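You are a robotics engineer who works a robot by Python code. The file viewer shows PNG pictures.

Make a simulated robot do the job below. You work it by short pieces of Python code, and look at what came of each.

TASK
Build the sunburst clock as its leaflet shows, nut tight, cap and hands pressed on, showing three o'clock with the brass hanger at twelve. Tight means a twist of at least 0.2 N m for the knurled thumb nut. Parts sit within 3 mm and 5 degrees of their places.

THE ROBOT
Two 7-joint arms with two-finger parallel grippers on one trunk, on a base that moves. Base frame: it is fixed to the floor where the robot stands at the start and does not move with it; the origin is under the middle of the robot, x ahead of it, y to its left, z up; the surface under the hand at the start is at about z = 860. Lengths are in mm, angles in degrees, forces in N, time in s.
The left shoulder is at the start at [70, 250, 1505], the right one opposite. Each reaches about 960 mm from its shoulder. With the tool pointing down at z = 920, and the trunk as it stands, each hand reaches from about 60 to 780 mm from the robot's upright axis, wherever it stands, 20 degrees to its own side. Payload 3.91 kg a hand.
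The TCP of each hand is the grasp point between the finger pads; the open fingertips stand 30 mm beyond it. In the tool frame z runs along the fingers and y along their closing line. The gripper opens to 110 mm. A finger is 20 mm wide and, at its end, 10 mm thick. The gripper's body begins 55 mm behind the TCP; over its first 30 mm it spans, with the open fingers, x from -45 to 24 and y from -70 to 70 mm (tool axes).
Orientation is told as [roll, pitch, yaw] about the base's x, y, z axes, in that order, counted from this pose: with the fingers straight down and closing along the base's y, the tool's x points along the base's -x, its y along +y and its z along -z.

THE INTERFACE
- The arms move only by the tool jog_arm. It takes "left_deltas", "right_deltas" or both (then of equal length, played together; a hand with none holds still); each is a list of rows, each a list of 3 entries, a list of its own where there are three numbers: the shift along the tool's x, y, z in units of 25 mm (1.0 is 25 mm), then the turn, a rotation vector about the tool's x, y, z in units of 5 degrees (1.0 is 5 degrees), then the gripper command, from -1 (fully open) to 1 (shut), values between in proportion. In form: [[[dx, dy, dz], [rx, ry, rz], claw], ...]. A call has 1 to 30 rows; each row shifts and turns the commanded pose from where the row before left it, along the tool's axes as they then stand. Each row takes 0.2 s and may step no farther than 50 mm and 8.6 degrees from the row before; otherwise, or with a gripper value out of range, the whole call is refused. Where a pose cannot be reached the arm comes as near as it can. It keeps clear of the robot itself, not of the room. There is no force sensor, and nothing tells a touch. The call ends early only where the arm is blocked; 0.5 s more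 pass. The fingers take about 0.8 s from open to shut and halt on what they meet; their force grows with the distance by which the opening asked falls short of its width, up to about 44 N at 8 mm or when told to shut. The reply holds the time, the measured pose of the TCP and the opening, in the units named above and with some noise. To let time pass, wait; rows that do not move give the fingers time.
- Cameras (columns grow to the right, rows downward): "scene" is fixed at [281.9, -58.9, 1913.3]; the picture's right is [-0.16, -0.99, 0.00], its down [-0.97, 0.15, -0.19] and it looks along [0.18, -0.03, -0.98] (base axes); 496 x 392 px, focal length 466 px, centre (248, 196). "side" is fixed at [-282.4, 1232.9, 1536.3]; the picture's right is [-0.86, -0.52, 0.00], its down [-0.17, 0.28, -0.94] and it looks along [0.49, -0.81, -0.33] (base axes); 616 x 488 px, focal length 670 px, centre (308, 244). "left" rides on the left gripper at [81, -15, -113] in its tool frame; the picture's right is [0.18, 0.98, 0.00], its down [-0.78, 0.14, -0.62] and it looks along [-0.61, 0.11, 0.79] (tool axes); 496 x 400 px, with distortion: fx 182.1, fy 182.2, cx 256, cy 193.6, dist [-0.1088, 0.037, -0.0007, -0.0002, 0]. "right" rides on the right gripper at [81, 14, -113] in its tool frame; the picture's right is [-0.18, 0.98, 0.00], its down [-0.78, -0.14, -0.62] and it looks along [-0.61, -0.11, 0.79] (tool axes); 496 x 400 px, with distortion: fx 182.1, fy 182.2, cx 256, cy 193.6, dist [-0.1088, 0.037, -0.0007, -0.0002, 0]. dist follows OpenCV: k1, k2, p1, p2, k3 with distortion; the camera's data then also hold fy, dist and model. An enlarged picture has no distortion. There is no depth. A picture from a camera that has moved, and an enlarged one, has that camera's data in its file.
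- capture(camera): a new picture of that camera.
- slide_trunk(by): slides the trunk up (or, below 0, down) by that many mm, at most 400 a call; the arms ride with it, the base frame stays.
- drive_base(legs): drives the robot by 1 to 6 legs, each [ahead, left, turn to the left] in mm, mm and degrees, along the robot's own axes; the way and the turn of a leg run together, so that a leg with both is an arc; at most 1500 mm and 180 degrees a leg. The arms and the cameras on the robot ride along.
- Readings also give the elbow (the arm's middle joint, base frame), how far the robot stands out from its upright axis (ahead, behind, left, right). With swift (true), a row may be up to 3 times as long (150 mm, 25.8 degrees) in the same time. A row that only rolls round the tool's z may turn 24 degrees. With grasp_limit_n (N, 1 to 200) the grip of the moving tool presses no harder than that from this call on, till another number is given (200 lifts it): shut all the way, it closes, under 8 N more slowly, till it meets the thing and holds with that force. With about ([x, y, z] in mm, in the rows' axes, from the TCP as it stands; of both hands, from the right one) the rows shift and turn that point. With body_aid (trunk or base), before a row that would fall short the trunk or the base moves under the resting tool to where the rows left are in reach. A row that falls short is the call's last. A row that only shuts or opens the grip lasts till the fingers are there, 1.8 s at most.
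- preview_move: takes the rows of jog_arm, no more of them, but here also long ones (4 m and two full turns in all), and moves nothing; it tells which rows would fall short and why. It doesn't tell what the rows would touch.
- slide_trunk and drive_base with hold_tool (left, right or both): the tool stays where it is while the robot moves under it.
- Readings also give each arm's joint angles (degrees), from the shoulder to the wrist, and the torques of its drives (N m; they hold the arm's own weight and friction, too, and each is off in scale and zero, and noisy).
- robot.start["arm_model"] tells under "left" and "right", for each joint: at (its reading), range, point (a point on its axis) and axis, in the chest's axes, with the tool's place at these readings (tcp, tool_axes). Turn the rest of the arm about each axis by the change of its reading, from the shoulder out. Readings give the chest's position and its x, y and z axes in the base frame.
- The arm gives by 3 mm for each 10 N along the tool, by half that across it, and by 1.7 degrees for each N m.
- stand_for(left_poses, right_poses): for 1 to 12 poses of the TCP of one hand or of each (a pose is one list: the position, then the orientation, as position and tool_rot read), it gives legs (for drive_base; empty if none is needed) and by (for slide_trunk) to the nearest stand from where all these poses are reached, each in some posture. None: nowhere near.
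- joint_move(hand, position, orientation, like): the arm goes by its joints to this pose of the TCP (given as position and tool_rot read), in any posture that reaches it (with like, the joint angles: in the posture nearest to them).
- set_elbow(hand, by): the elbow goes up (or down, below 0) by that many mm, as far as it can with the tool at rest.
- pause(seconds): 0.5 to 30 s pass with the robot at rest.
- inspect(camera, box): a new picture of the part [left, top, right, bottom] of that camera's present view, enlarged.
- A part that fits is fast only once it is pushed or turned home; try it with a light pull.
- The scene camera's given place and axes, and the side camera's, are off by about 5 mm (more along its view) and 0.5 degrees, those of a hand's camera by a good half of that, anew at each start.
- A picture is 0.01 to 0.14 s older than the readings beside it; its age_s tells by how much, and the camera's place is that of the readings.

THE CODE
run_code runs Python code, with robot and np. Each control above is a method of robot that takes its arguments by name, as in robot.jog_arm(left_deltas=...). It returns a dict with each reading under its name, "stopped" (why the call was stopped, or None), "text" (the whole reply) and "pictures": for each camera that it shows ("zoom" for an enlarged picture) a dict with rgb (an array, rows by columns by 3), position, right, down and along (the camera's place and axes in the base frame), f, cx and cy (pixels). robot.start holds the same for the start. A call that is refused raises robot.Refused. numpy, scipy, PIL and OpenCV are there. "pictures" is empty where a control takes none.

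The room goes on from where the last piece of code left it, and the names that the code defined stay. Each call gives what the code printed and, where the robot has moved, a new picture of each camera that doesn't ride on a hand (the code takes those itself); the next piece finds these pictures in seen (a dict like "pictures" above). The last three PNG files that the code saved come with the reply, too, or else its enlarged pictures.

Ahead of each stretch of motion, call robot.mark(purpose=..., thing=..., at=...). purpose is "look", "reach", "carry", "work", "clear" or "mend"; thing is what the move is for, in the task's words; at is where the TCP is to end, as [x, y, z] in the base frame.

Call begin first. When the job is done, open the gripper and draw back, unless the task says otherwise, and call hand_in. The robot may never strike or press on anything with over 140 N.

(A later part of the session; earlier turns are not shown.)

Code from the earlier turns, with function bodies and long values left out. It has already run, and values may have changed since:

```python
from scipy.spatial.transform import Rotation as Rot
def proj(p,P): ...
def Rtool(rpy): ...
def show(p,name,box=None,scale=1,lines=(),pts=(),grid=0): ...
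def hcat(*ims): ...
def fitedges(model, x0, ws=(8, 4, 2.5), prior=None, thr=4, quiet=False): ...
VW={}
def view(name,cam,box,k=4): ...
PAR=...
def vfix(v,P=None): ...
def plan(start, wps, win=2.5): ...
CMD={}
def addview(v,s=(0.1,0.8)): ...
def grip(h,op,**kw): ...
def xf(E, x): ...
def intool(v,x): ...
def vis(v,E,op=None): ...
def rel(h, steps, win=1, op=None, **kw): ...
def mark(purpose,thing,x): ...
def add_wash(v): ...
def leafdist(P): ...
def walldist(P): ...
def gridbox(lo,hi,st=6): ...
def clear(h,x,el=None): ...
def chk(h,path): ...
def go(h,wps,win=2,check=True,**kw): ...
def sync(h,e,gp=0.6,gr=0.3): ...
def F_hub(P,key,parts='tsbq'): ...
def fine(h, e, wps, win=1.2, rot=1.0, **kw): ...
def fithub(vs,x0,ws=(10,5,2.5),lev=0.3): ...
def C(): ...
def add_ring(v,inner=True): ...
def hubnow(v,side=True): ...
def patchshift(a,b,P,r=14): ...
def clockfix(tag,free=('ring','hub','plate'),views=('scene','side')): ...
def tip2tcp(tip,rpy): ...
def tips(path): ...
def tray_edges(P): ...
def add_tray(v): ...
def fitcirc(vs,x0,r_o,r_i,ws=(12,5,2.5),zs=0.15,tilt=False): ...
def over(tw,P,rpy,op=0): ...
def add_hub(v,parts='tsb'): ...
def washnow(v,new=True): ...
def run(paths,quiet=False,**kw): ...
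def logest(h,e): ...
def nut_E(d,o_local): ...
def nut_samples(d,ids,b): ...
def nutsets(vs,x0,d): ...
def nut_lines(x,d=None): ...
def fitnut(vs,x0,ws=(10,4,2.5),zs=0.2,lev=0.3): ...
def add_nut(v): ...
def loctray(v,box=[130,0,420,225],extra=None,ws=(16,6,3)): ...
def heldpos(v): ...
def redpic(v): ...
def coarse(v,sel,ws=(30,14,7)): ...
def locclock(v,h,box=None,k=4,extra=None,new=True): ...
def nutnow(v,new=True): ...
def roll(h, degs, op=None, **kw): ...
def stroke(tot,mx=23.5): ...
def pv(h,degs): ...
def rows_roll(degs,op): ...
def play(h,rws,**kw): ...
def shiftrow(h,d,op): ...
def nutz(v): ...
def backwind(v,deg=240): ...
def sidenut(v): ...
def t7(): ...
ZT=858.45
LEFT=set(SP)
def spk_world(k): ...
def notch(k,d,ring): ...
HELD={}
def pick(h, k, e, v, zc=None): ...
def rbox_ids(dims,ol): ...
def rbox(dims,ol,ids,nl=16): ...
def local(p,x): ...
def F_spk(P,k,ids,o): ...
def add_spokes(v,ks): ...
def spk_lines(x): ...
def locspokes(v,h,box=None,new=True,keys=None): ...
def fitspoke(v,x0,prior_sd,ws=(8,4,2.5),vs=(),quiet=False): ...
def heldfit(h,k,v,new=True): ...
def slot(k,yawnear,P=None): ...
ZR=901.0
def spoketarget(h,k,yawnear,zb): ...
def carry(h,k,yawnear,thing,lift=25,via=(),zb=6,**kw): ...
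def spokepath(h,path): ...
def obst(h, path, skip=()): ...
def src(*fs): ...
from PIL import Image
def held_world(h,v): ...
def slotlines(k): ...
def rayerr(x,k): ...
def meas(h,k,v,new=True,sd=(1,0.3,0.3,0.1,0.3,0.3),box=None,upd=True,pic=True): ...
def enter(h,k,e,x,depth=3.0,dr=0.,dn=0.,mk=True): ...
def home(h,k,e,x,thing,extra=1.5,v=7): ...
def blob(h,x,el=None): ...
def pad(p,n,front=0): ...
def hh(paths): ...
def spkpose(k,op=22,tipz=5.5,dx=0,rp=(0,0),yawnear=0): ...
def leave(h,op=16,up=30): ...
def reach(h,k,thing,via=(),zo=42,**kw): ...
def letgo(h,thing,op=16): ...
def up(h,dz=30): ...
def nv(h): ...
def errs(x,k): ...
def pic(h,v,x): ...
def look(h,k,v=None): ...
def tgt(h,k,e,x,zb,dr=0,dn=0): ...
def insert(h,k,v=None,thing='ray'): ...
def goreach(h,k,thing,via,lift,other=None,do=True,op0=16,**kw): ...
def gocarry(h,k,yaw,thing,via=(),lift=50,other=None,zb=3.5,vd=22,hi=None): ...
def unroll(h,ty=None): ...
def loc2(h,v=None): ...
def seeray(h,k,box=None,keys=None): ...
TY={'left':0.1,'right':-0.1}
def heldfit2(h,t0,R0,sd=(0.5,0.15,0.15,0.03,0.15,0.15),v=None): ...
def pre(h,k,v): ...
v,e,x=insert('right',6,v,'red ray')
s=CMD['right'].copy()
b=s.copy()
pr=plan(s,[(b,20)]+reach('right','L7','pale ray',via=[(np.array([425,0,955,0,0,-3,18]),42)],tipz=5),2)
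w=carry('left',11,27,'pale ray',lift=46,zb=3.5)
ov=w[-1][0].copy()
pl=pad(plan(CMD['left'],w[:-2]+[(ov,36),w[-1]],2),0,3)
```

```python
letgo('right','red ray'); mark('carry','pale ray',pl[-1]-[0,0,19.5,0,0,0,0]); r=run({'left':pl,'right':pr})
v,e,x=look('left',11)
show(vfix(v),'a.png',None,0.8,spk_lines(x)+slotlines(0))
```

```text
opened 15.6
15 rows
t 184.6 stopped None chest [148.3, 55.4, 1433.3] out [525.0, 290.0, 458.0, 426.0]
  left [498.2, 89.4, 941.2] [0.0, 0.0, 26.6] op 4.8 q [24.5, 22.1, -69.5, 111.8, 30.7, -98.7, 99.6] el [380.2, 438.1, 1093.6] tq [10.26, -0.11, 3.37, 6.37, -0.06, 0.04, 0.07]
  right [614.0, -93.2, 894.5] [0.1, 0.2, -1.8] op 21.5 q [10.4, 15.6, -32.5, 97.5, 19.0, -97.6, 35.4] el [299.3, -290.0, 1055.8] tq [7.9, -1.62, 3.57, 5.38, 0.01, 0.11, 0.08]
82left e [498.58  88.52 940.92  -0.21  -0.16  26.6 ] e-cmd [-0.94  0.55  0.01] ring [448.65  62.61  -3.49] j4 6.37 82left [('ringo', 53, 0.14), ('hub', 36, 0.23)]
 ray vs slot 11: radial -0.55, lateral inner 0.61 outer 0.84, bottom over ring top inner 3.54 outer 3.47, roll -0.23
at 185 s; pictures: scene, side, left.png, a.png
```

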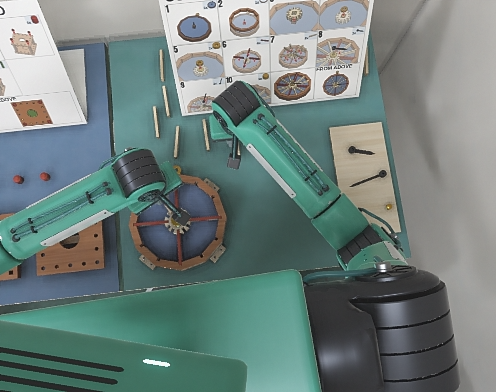

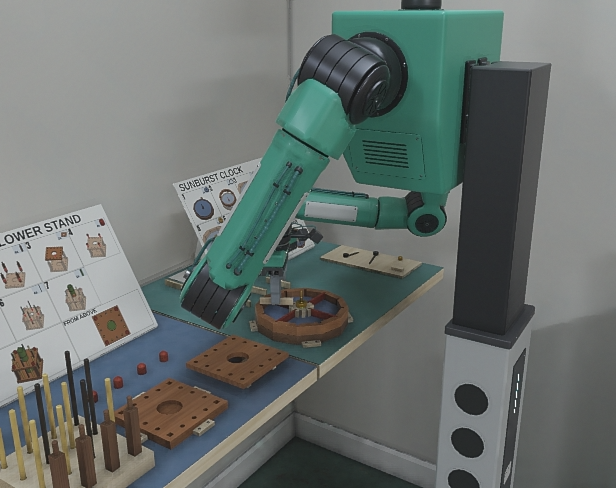

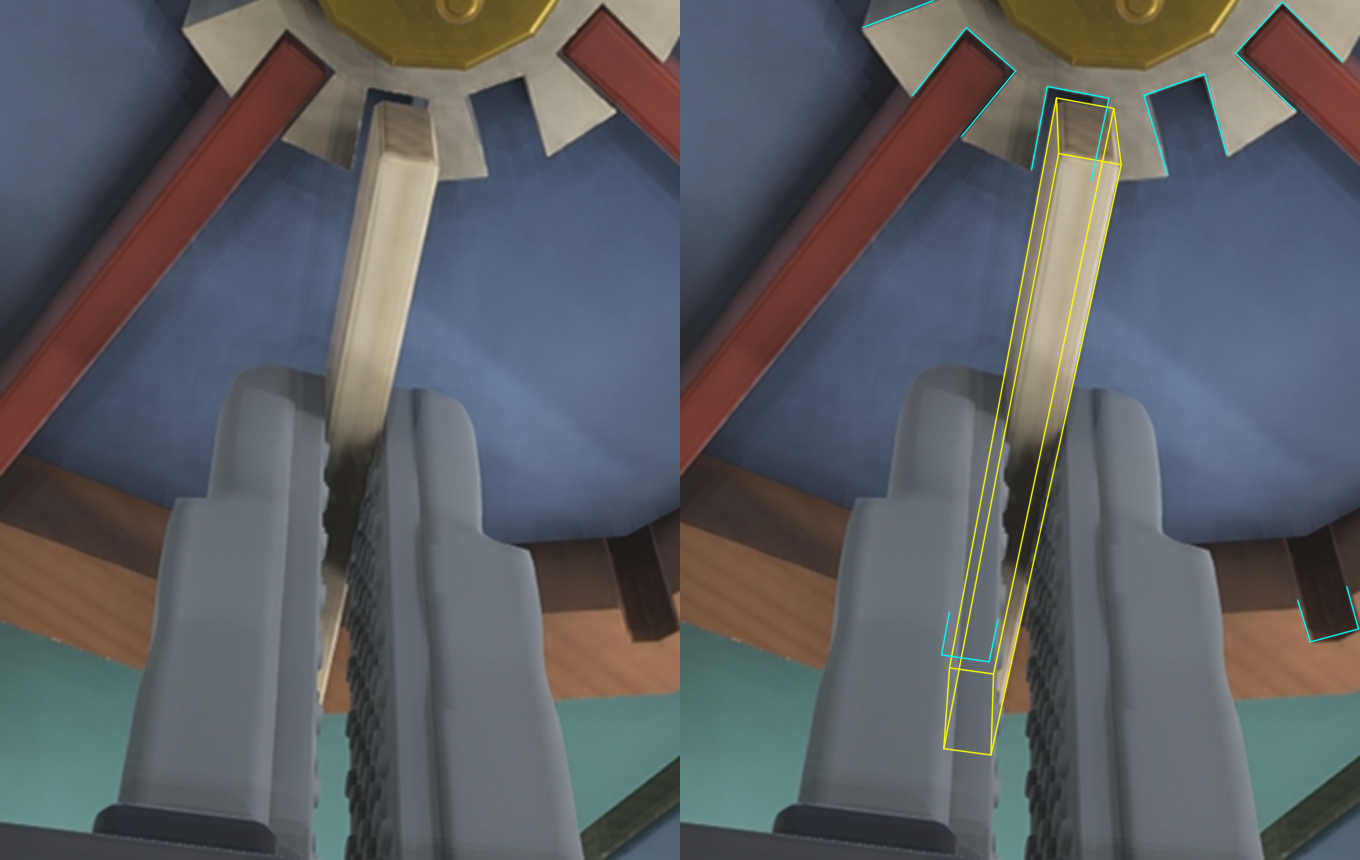

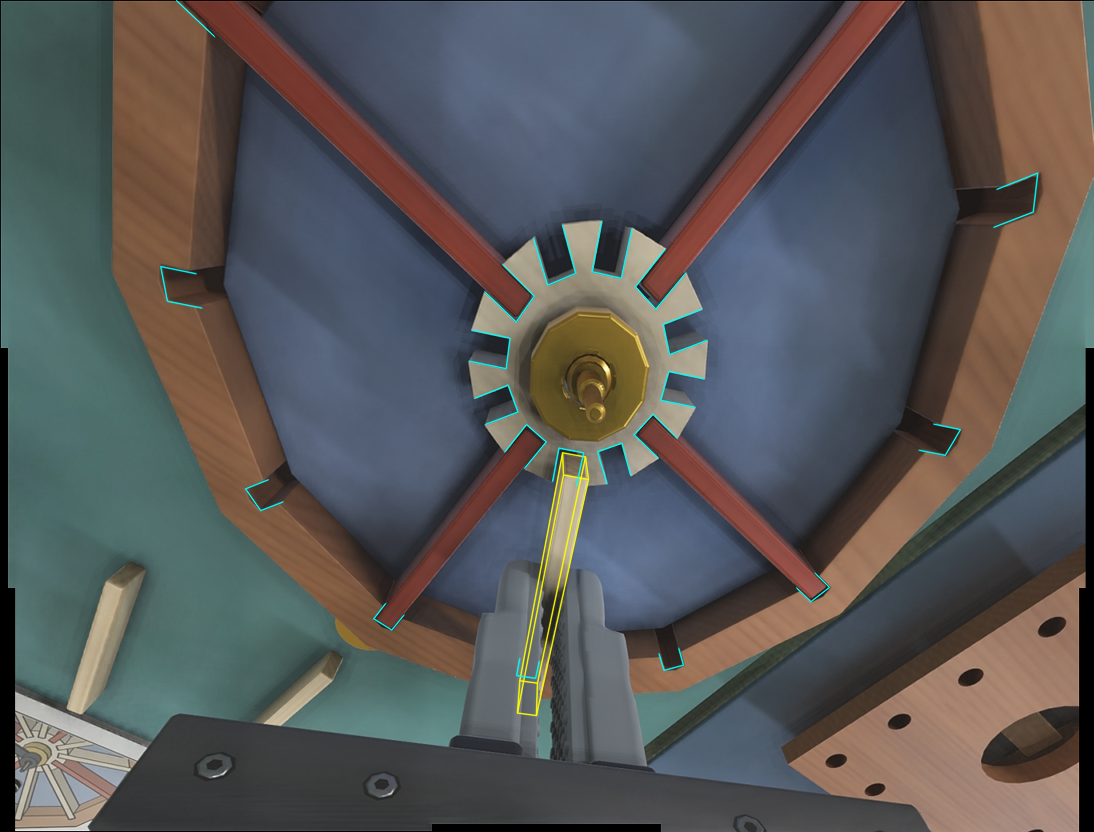

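```python
_tgt0=tgt
def tgt(h,k,e,x,zb,dr=0,dn=0,g=0.8):
    t=_tgt0(h,k,e,x,zb,dr,dn); z=t[2]; t[:6]=e[:6]+g*(t[:6]-e[:6]); t[2]=z; return t
v,e,x=insert('left',11,v,'pale ray')
```

```text
82left e [498.61  88.52 940.88  -0.19  -0.11  26.6 ] e-cmd [-0.91  0.55 -0.04] ring [448.58  62.61  -3.49] j4 6.37 82left [('ringo', 53, 0.13), ('hub', 36, 0.26)]
 ray vs slot 11: radial -0.52, lateral inner 0.61 outer 0.80, bottom over ring top inner 3.52 outer 3.40, roll -0.20
83left e [499.39  87.28 938.37  -0.16  -0.06  26.6 ] e-cmd [-0.74 -0.29 -0.38] ring [448.49  62.64  -3.52] j4 6.57 83left [('ringo', 51, 0.1), ('hub', 36, 0.25)]
 ray vs slot 11: radial -0.38, lateral inner -0.83 outer -0.64, bottom over ring top inner 1.05 outer 0.86, roll -0.17
84left e [499.48  87.63 936.85  -0.06  -0.3   26.14] e-cmd [-0.61 -0.52  2.05] ring [448.48  62.66  -3.51] j4 5.37 84left [('ringo', 50, 0.11), ('hub', 36, 0.19)]
 ray vs slot 11: radial 0.02, lateral inner -0.19 outer -0.67, bottom over ring top inner -0.63 outer -0.50, roll -0.08
at 186 s; pictures: scene, side, left.png
```

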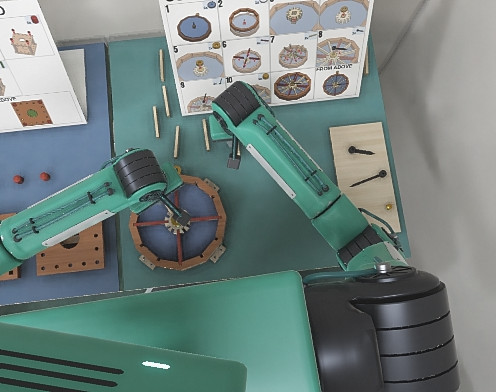

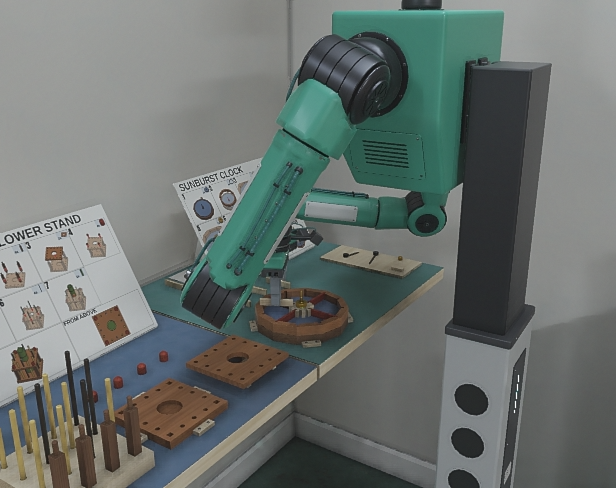

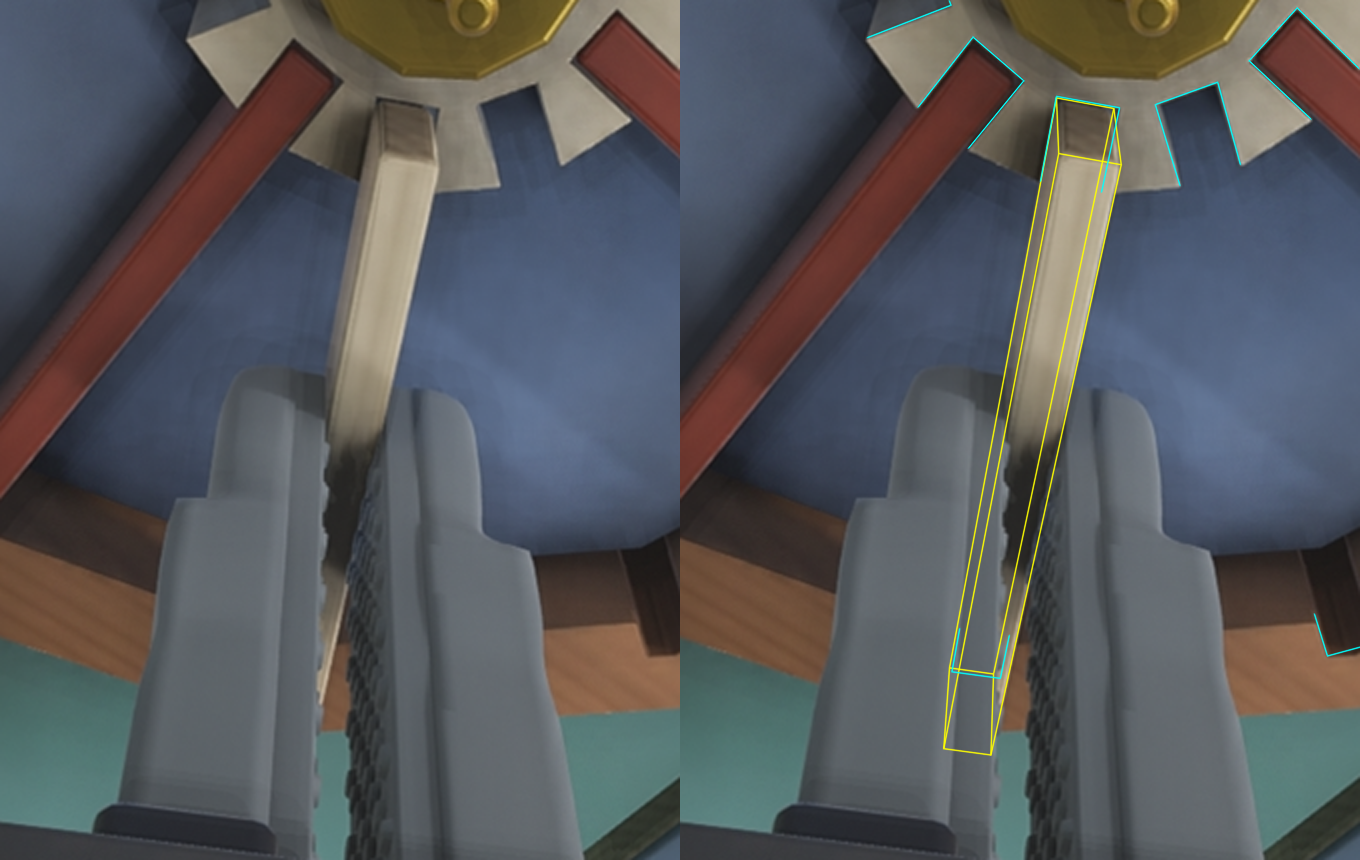

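```python
def slide(h,k,e,x,thing,ease=1.3,g=1.15,add=(0,0,0)):
    t=_tgt0(h,k,e,x,ZR); d=(t-e)[:6]*g; d[2]=0; d[3:5]=0; d[:2]+=add[:2]; d[5]+=add[2]; print('slide by',d)
    rel(h,[(d+[0,0,ease,0,0,0],1.2),(d+[0,0,-1.5,0,0,0],3)],win=0.5,quiet=True)
    v,e,x=look(h,k); E=errs(x,k)
    if E[3:].max()<-1.8: home(h,k,e,x,thing); v,e,x=look(h,k)
    return v,e,x
v,e,x=slide('left',11,e,x,'pale ray',g=1.3)
```

```text
slide by [-0.18  0.49  0.    0.    0.    0.47]
85left e [499.38  87.88 933.6    0.15  -0.27  26.68] e-cmd [-0.52 -0.76  0.3 ] ring [448.43  62.64  -3.51] j4 6.54 85left [('ringo', 49, 0.09), ('hub', 36, 0.26)]
 ray vs slot 11: radial 0.05, lateral inner -0.14 outer 0.09, bottom over ring top inner -3.86 outer -3.78, roll 0.14
t 188.5 stopped None chest [147.8, 55.5, 1433.5] out [524.0, 290.0, 456.0, 426.0]
  left [498.9, 89.6, 922.3] [0.2, -0.2, 26.7] op 4.8 q [23.7, 21.9, -69.9, 109.2, 29.5, -96.3, 98.6] el [372.0, 438.4, 1091.1] tq [8.84, 0.44, 2.5, 4.11, -0.1, 0.16, 0.07]
86left e [499.76  88.34 921.78   0.04  -0.08  26.59] e-cmd [-0.15 -0.3   2.12] ring [448.63  62.96  -3.47] j4 4.11 86left [('ringo', 45, 0.12), ('hub', 36, 0.19)]
 ray vs slot 11: radial 0.31, lateral inner 0.11 outer -0.07, bottom over ring top inner -15.55 outer -15.72, roll 0.03
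at 189 s; pictures: scene, side, left.png
```

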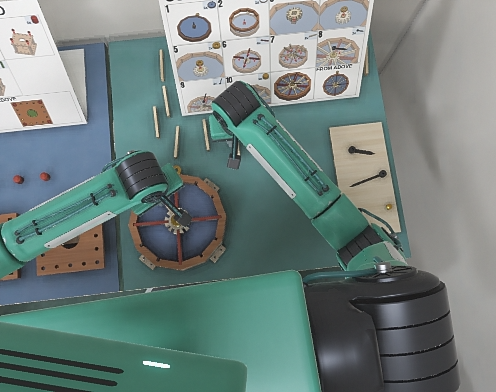

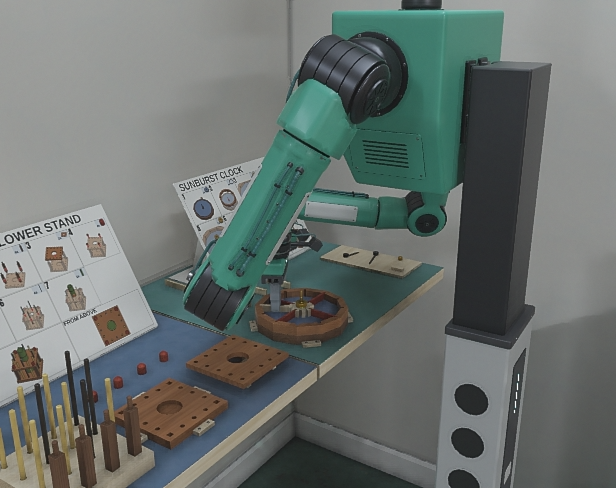

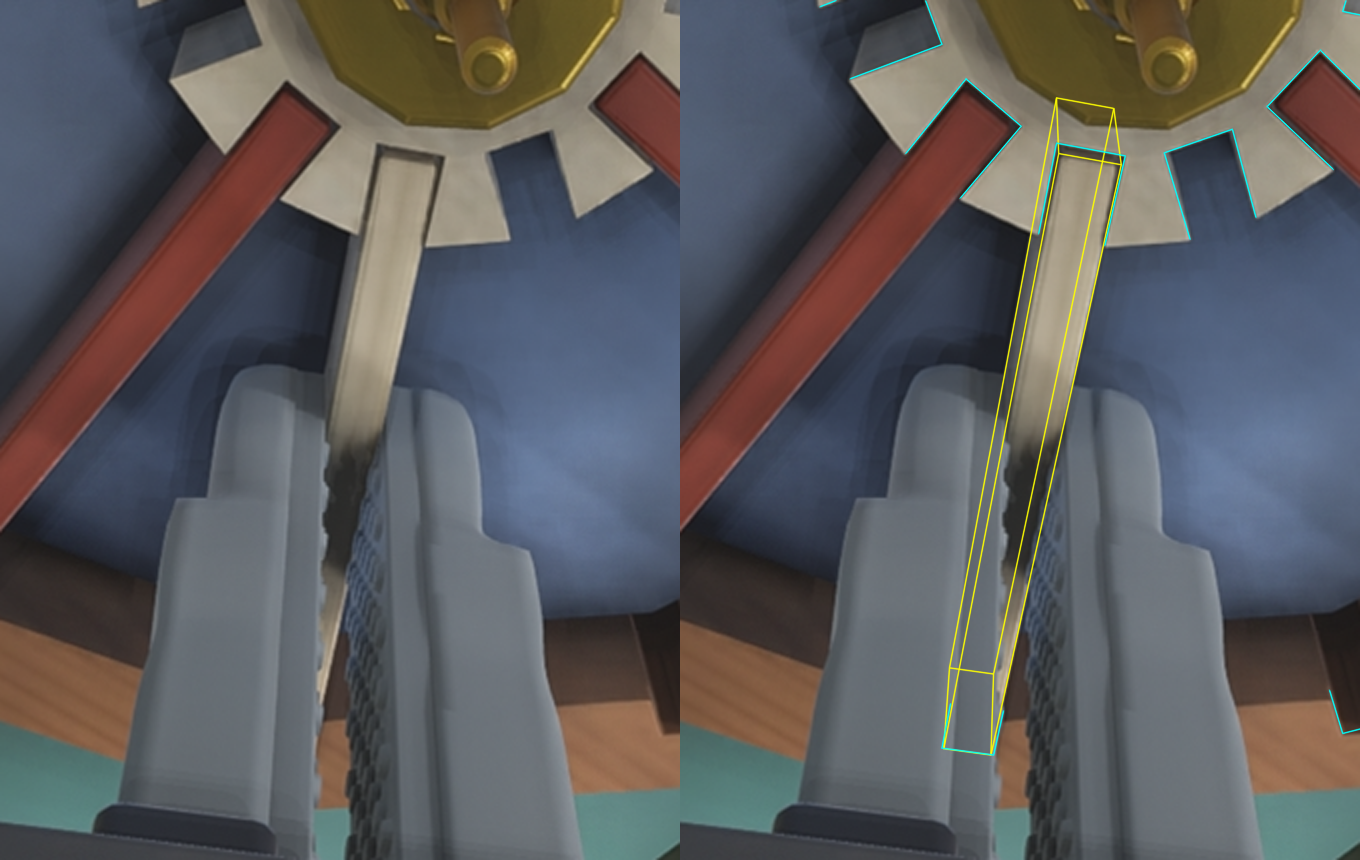

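```python
sync('left',e,0.5,0.3)
def take(h,k,v,e,thing='pale ray',lim=1.3):
    t,Rh=pre(h,k,v); dz=ZT+4.7-tips([e])[0][2]; mark('reach',thing,CMD[h]); R=Rtool(e[3:6])
    a=Rot.from_matrix(np.diag([-1.,1,-1])@intool(v,spk_world(k))[1]).as_euler('xyz',degrees=True)
    if abs(t[1])>lim or abs(dz)>1.5:
        dy=(PAR[k][2]-e[5]+90)%180-90; d=R@np.array([0,t[1],0])+[0,0,dz]
        rel(h,[([*d,0,0,dy if abs(dy)<3 else 0,14],3)],win=0,quiet=True); t=t-R.T@d; sd=(1,0.15,0.5,0.03,0.3,0.15)
    else: sd=(0.5,0.15,0.15,0.03,0.15,0.15)
    r=grip(h,0); print('opening',r[h+'_opening']); LEFT.discard(k); heldfit2(h,t,Rh,sd); sync(h,e if sd[0]<1 else CMD[h],0.5,0.3)
vr,er=seeray('right','L7')
R=Rtool(er[3:6]); t=R.T@(spk_world('L7')[:3]-er[:3])
if abs(t[1])<4: take('right','L7',vr,er)
def reachplan(h,k,via=(),lift=34,op0=16,**kw):
    s=CMD[h].copy(); s[6]=op0; b=s.copy(); b[2]+=lift; p=plan(s,[(b,20)]+reach(h,k,'',via=via,**kw),2); chk(h,p); obst(h,p[2:],skip=[k]); return p
def carryplan(h,k,yaw,via=(),lift=46,hi=14,zb=3.5,thing='pale ray',vd=None):
    w=carry(h,k,yaw,thing,lift=lift,zb=zb,via=via); ov=w[-1][0].copy(); ov[2]+=hi
    p=plan(CMD[h],w[:-2]+[(ov,38)]+([(w[-2][0],vd)] if vd else [])+[w[-1]],2); chk(h,p); obst(h,p); return p
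pl=reachplan('left','L2',tipz=5,op=20); pr=carryplan('right',4,57)
hh({'left':pl,'right':pr}); print(len(pl),len(pr))
```

```text
tracking error [-0.15 -0.3   2.12 -0.12  0.32  0.  ]
87right est [614.34 -93.28 893.94   0.26   0.19  -1.81  22.  ] sd [0.09 0.12 0.05 0.08 0.06 0.12] e-cmd [-0.59 -1.78 -1.51  0.26  0.19 -0.09]
87right [('L7', 31, 0.21), ('L6', 24, 0.3)]
ray in tool [-0.63  1.67 27.49] tip 3.485581094652275
right before grip [-0.63  1.67 27.49] [-0.26 -0.19  0.09]
opening 4.6
n [29] of [29] mad px 0.13
held [-0.52  0.1  27.88] angles [ 0.01 -0.13 -0.08] change [-0.11  0.2   0.83  0.01  0.06 -0.08]
  tracking error [0. 0. 0. 0. 0. 0.]
left elbow y [438. 438. 438. 434. 428. 419. 408. 399. 394. 391. 389. 389.] 
  end q [ 41.  15. -71.  77.  44. -83.  57.] swivel 56.0 q min [ 24.  15. -71.  77.  30. -99.  57.] max [ 43.  22. -69. 111.  45. -83.  99.]
  clear {'fing': 37, 'body': 10, 'flange': 55, 'cam': 102, 'wrist': 61, 'arm': 105} lowest tip 863.4
  over {'ring': 6.1, 'hanger': 31.1}
right elbow y [-292. -294. -297. -302. -311. -319. -326. -332. -335. -337. -336. -335. -335. -337. -338.] 
  end q [  15.   24.  -70.  120.   22. -102.   19.] swivel -32.0 q min [  11.   16.  -70.   98.   19. -104.   18.] max [ 15.  24. -33. 122.  23. -98.  37.]
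  clear {'fing': 67, 'body': 74, 'flange': 96, 'cam': 157, 'wrist': 108, 'arm': 143} lowest tip 864.7
  over {'hanger': 28.5, 'ring': 3.5, 'nut': -7.5}
hand to hand [59 58 55 32 11 11 10 48 70 80 80 82 84 84 84]
13 16
at 190 s; pictures: scene, side, right2.png, right.png
```

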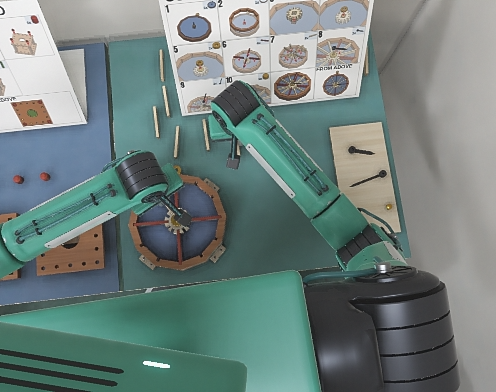

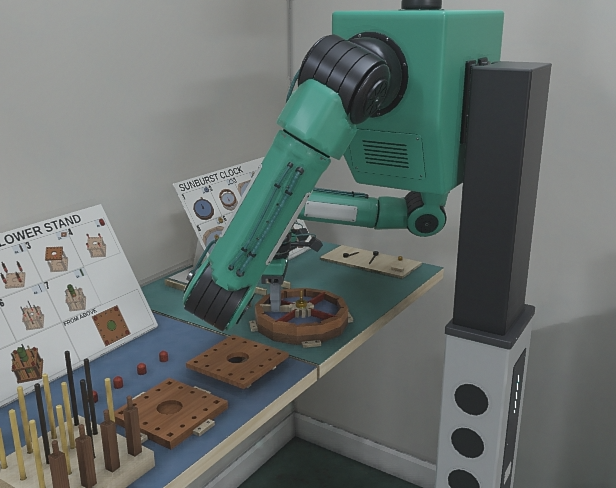

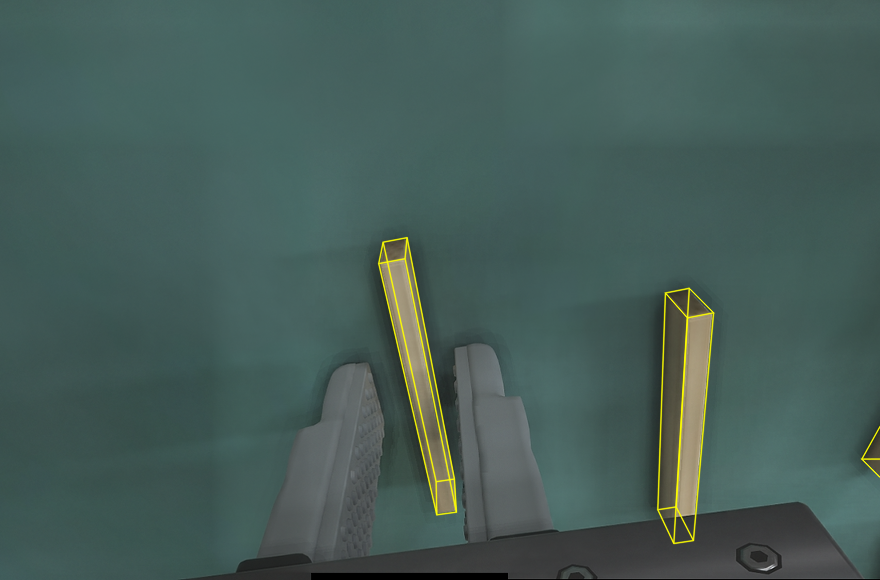

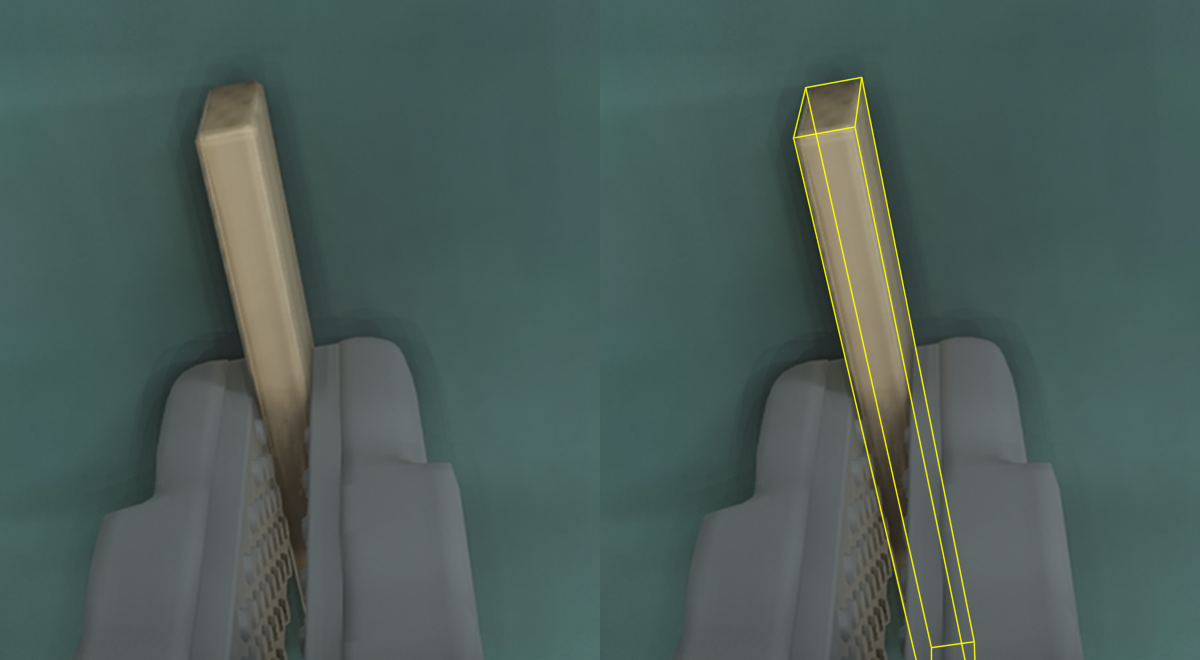

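```python
pl=reachplan('left','L2',tipz=5,op=20,dx=-4,via=[(np.array([610,118,950,0,0,10,18]),40)]); pr=carryplan('right',4,57,via=[(np.array([505,-68,950,0,0,26,0]),40)])
hh({'left':pl,'right':pr}); print(len(pl),len(pr))
Image.fromarray(np.zeros((8,8,3),np.uint8)).save('n.png')
```

```text
left elbow y [438. 438. 441. 447. 449. 440. 419. 402. 396. 393. 391. 391.] 
  end q [ 41.  15. -71.  78.  44. -84.  57.] swivel 56.0 q min [ 24.  15. -71.  78.  30. -99.  57.] max [ 42.  24. -68. 111.  45. -84.  99.]
  clear {'fing': 38, 'body': 14, 'flange': 58, 'cam': 106, 'wrist': 64, 'arm': 107} lowest tip 863.4
  over {'ring': 6.5, 'hanger': 31.5}
right elbow y [-292. -294. -297. -305. -319. -334. -348. -354. -353. -348. -340. -334. -334. -336. -337.] 
  end q [  14.   24.  -70.  120.   22. -102.   18.] swivel -32.0 q min [   8.   16.  -70.   98.   19. -104.   17.] max [ 14.  26. -33. 122.  24. -98.  37.]
  clear {'fing': 67, 'body': 74, 'flange': 96, 'cam': 157, 'wrist': 108, 'arm': 143} lowest tip 864.7
  over {'hanger': 28.5, 'ring': 3.5, 'nut': -7.5}
hand to hand [59 59 58 47 43 48 44 69 85 90 84 80 80 80 80]
13 16
at 190 s; pictures: n.png
```

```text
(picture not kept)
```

```python
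letgo('left','pale ray'); mark('carry','pale ray',pr[-1]-[0,0,19.5,0,0,0,0]); r=run({'left':pl,'right':pr})
def look1(h,k,sd=(0.4,0.15,0.3,0.03,0.15,0.15)):
    v,e=loc2(h); x0=held_world(h,v); x,d=fitspoke(v,x0,list(sd),ws=(4,2.5)); print('refit change',d,'in tool',intool(v,x)[0]); rayerr(x0,k); rayerr(x,k); pic(h,v,x); return v,e,x
v,e,x=look1('right',4)
```

```text
opened 15.6
15 rows
t 193.9 stopped None chest [148.5, 55.3, 1433.3] out [595.0, 290.0, 415.0, 449.0]
  left [684.4, 87.1, 892.8] [0.0, 0.0, 0.0] op 20.1 q [40.3, 14.6, -69.8, 78.2, 42.4, -83.7, 57.4] el [474.7, 388.0, 1140.0] tq [16.74, -0.56, 4.9, 5.42, 0.01, -0.05, 0.11]
  right [416.8, 15.6, 939.6] [0.1, 0.3, 56.9] op 4.6 q [7.0, 20.4, -62.6, 120.1, 16.0, -104.7, 10.7] el [269.8, -318.1, 1056.4] tq [3.9, -3.13, 2.68, 5.19, 0.11, -0.06, 0.03]
89right e [417.66  13.6  939.59  -0.07   0.12  56.77] e-cmd [ 0.61 -1.47 -0.8 ] ring [448.63  62.96  -3.47] j4 5.19 89right [('ringo', 24, 0.22), ('ringi', 24, 0.22)]
n [29] of [29] mad px 0.12
refit change [-0.68  0.18  2.16  0.02 -0.    0.04] in tool [ 0.17  0.28 25.72]
 ray vs slot 4: radial 0.89, lateral inner 1.29 outer 1.42, bottom over ring top inner 2.71 outer 2.70, roll -0.06
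 ray vs slot 4: radial 1.57, lateral inner 1.08 outer 1.26, bottom over ring top inner 4.88 outer 4.86, roll -0.04
at 194 s; pictures: scene, side, right.png
```

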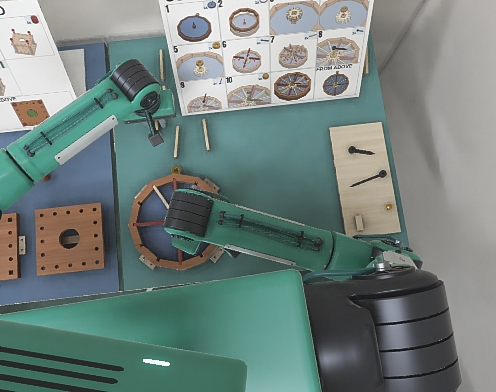

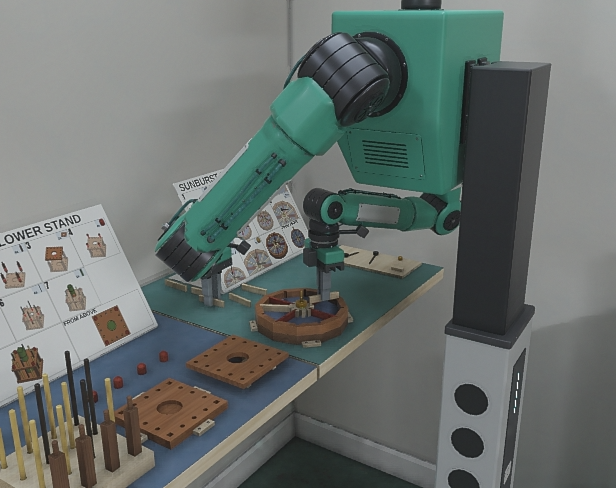

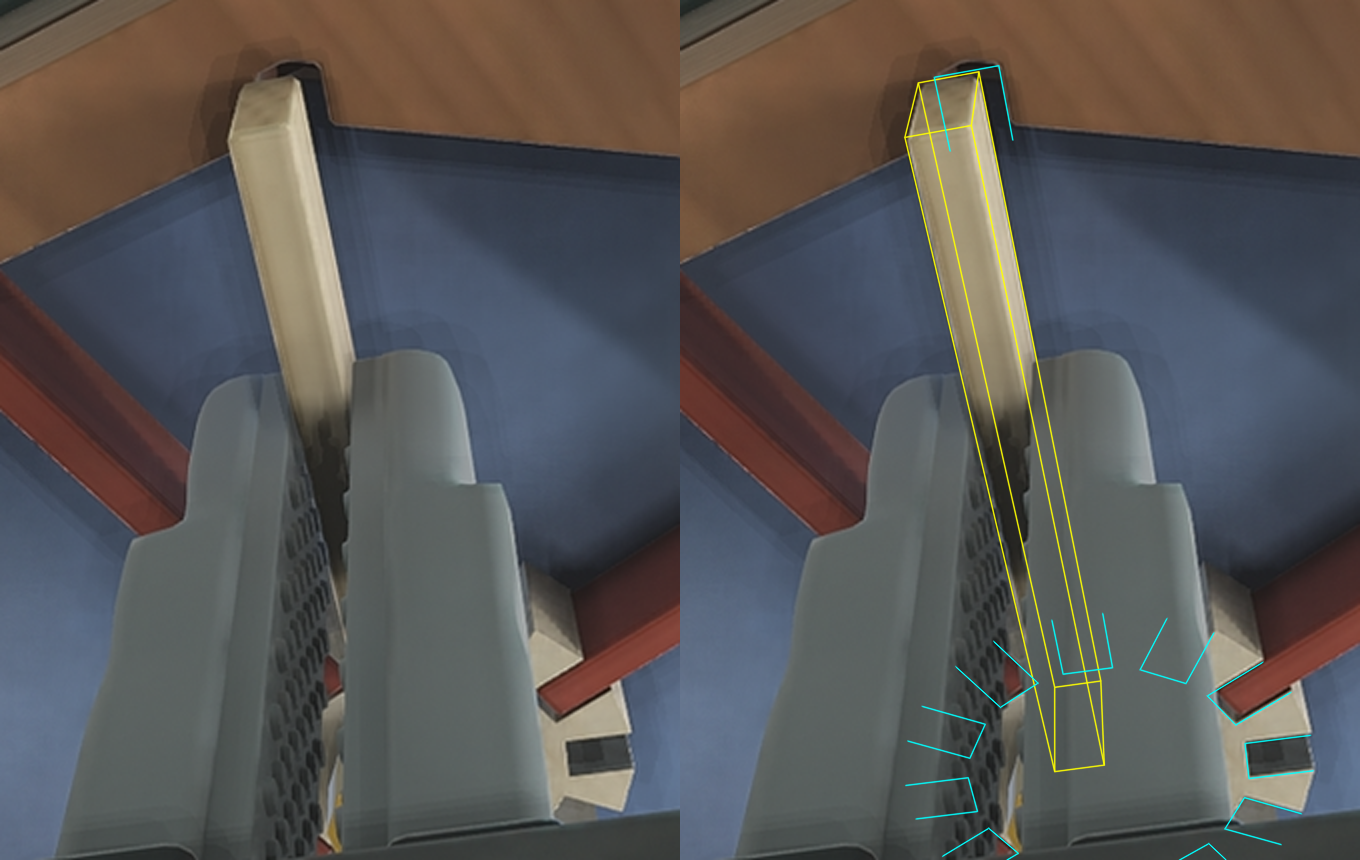

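```python
def fitspoke2(v,x0,free=(0,1,5),ws=(6,3,2.5)):
    R0_=Rot.from_euler('xyz',x0[3:6],degrees=True).as_matrix(); p=vfix(v); ol=local(p,x0); E=rbox(PAR['sd'],ol,rbox_ids(PAR['sd'],ol),30); E=E[vis(v,xf(E,x0))]
    def X(f):
        d=np.zeros(6); d[list(free)]=f; return np.r_[x0[:3]+R0_@d[:3],Rot.from_matrix(R0_@Rot.from_rotvec(np.radians(d[3:])).as_matrix()).as_euler('xyz',degrees=True)]
    f=fitedges(lambda f:[(p,xf(E,X(f)))],np.zeros(len(free)),ws,thr=3,prior=lambda f:f*np.array([0.05 if i<3 else 2 for i in free])); return X(f),f
def heldfit2(h,t0,R0,sd=None,v=None):
    if v is None: v=nv(h); view(v,h,[190,90,330,225],5); addview(v)
    HELD[h]=(np.array([t0[0],TY[h],t0[2]]),R0); x,d=fitspoke2(v,held_world(h,v)); HELD[h]=intool(v,x)
    print('held',HELD[h][0],'angles',Rot.from_matrix(np.diag([-1.,1,-1])@HELD[h][1]).as_euler('xyz',degrees=True),'change',d)
    p=vfix(v); q=proj(p,x[:3])[0]; b=[q[0]-200,q[1]-290,q[0]+200,q[1]+150]; Image.fromarray(hcat(show(p,None,b,1.5),show(p,None,b,1.5,spk_lines(x)))).save(h+'.png')
Rh=np.diag([-1.,1,-1])@Rot.from_euler('xy',[0.3,-0.19],degrees=True).as_matrix()
heldfit2('right',[-0.7,0,28.5],Rh,v='88right'); heldfit2('right',[-0.7,0,28.5],Rh,v=v)
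v,e,x=insert('right',4,v,'pale ray')
```

```text
n [29] of [29] mad px 0.06
held [-0.69  0.02 28.5 ] angles [ 0.3  -0.19 -0.07] change [-0.01  0.12 -0.07]
n [29] of [29] mad px 0.27
held [-0.59 -0.03 28.5 ] angles [ 0.3  -0.19  0.05] change [-0.11  0.07  0.05]
89right e [417.66  13.6  939.59  -0.07   0.12  56.77] e-cmd [ 0.61 -1.47 -0.8 ] ring [448.63  62.96  -3.47] j4 5.19 89right [('ringo', 24, 0.22), ('ringi', 24, 0.22)]
 ray vs slot 4: radial 0.80, lateral inner 1.30 outer 1.60, bottom over ring top inner 2.13 outer 2.04, roll 0.23
90right e [417.93  14.65 938.87  -0.01   0.19  56.3 ] e-cmd [ 1.54 -1.67 -0.72] ring [448.63  62.96  -3.47] j4 5.66 90right [('ringo', 24, 0.19), ('ringi', 24, 0.28)]
 ray vs slot 4: radial -0.18, lateral inner 1.22 outer 0.90, bottom over ring top inner 1.37 outer 1.37, roll 0.29
91right e [416.64  14.83 935.03   0.02   0.04  56.28] e-cmd [ 1.11 -1.89 -0.2 ] ring [448.63  62.96  -3.47] j4 3.51 91right [('ringo', 24, 0.19), ('ringi', 24, 0.3)]
 ray vs slot 4: radial 0.29, lateral inner 0.04 outer -0.30, bottom over ring top inner -2.37 outer -2.57, roll 0.32
t 196.2 stopped None chest [148.0, 55.4, 1433.5] out [594.0, 290.0, 415.0, 449.0]
  right [415.6, 16.8, 922.0] [0.1, 0.6, 56.2] op 4.6 q [6.4, 20.3, -62.9, 117.6, 15.2, -102.1, 10.7] el [263.2, -317.2, 1056.7] tq [2.69, -2.46, 1.94, 3.24, 0.08, 0.3, 0.02]
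92right e [416.77  15.26 921.69  -0.04   0.42  56.27] e-cmd [ 1.24 -1.46  1.44] ring [448.63  62.96  -3.47] j4 3.24 92right [('ringo', 20, 0.33), ('ringi', 24, 0.29)]
 ray vs slot 4: radial 0.10, lateral inner -0.04 outer -0.40, bottom over ring top inner -15.96 outer -15.66, roll 0.26
at 196 s; pictures: scene, side, right.png
```

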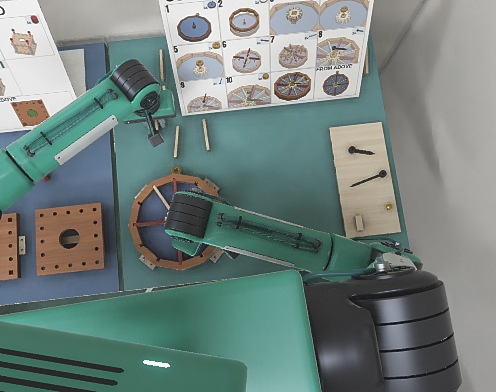

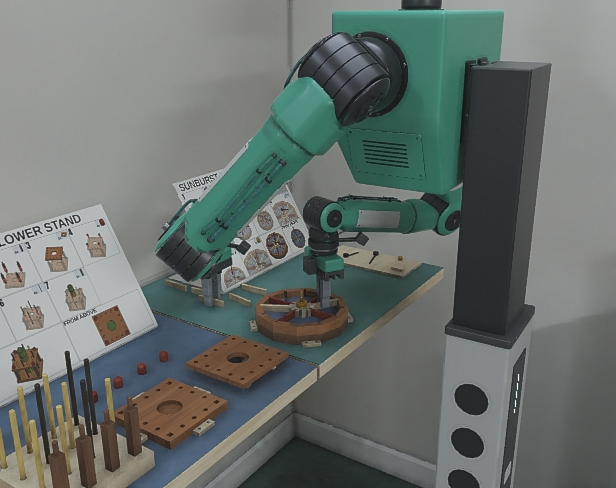

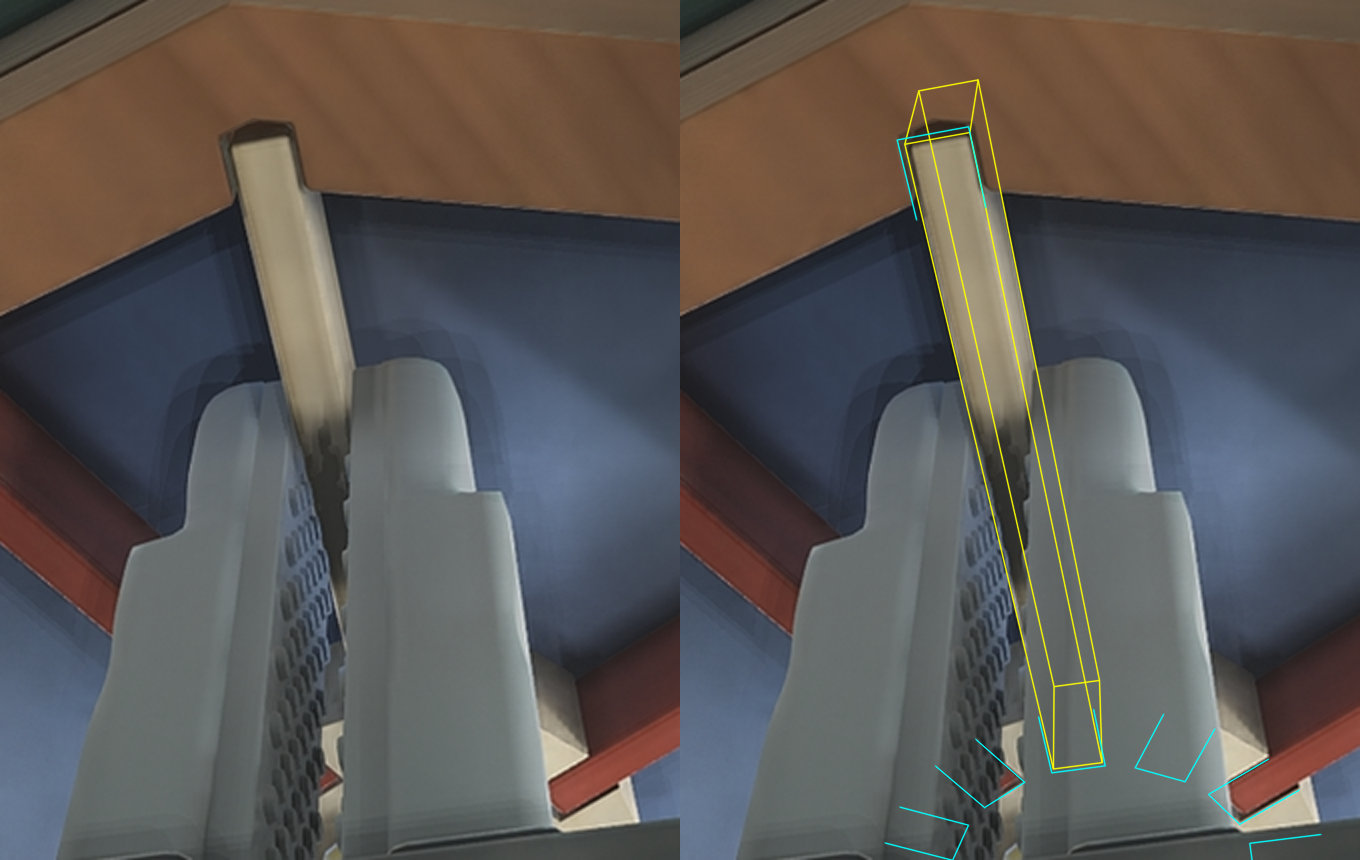

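```python
sync('right',e,0.5,0.3)
def take(h,k,v,e,thing='pale ray',lim=1.3):
    t,Rh=pre(h,k,v); dz=ZT+4.7-tips([e])[0][2]; mark('reach',thing,CMD[h]); R=Rtool(e[3:6]); off=e-CMD[h]; off[6]=0
    if abs(t[1])>lim or abs(dz)>1.7:
        dy=(PAR[k][2]-e[5]+90)%180-90; d=R@np.array([0,t[1],0])+[0,0,dz]
        rel(h,[([*d,0,0,dy if abs(dy)<3 else 0,14],3)],win=0,quiet=True); t=t-R.T@d
    r=grip(h,0); print('opening',r[h+'_opening']); LEFT.discard(k); heldfit2(h,t,Rh); sync(h,CMD[h]+off,0.5,0.3)
vl,el=seeray('left','L2')
R=Rtool(el[3:6]); t=R.T@(spk_world('L2')[:3]-el[:3])
if abs(t[1])<4: take('left','L2',vl,el)
view('L8scene','scene',[335,10,400,130],6)
print(proj(vfix('L8scene'),spk_world('L8')[:3]))
Image.fromarray(hcat(show(vfix('L8scene'),None,None,1.4),show(vfix('L8scene'),None,None,1.4,spk_lines(spk_world('L8'))))).save('a.png')
for u in VW:
    try:
        p=vfix(u); X=spk_world('L8')[:3]; q=proj(p,X)[0]; d=(X-p['position'])@p['along']
        if d>20 and 0<q[0]<p['rgb'].shape[1] and 0<q[1]<p['rgb'].shape[0]: print(u,q.round(0),round(d),end='; ')
    except Exception as ex: pass
```

```text
tracking error [ 1.24 -1.46  1.44  0.18  0.23 -0.41]
93left est [685.72  86.54 893.55   0.04  -0.15  -0.08  20.  ] sd [0.05 0.08 0.02 0.05 0.03 0.08] e-cmd [-0.4  -0.06 -1.9   0.04 -0.15  0.32]
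93left [('L2', 36, 0.34), ('L5', 36, 0.19), ('L6', 30, 0.11)]
ray in tool [-4.33  0.02 27.11] tip 3.0965645701040785
left before grip [-4.33  0.02 27.11] [-0.04  0.15 -0.32]
opening 5.0
n [25] of [25] mad px 0.25
held [-4.55  0.02 27.11] angles [-0.    0.15 -0.16] change [ 0.21 -0.08 -0.16]
  tracking error [-0.4  -0.06 -1.9   0.04 -0.15  0.32]
[[233.25 308.88]]
0scene [1333.  156.] 1117; 0side [784.  37.] 2074; 0right [287. 944.] 512; 1right [387. 861.] 376; 32s [ 12. 190.] 2074; L8scene [233. 309.] 1117;
at 197 s; pictures: scene, side, left2.png, left.png, a.png
```

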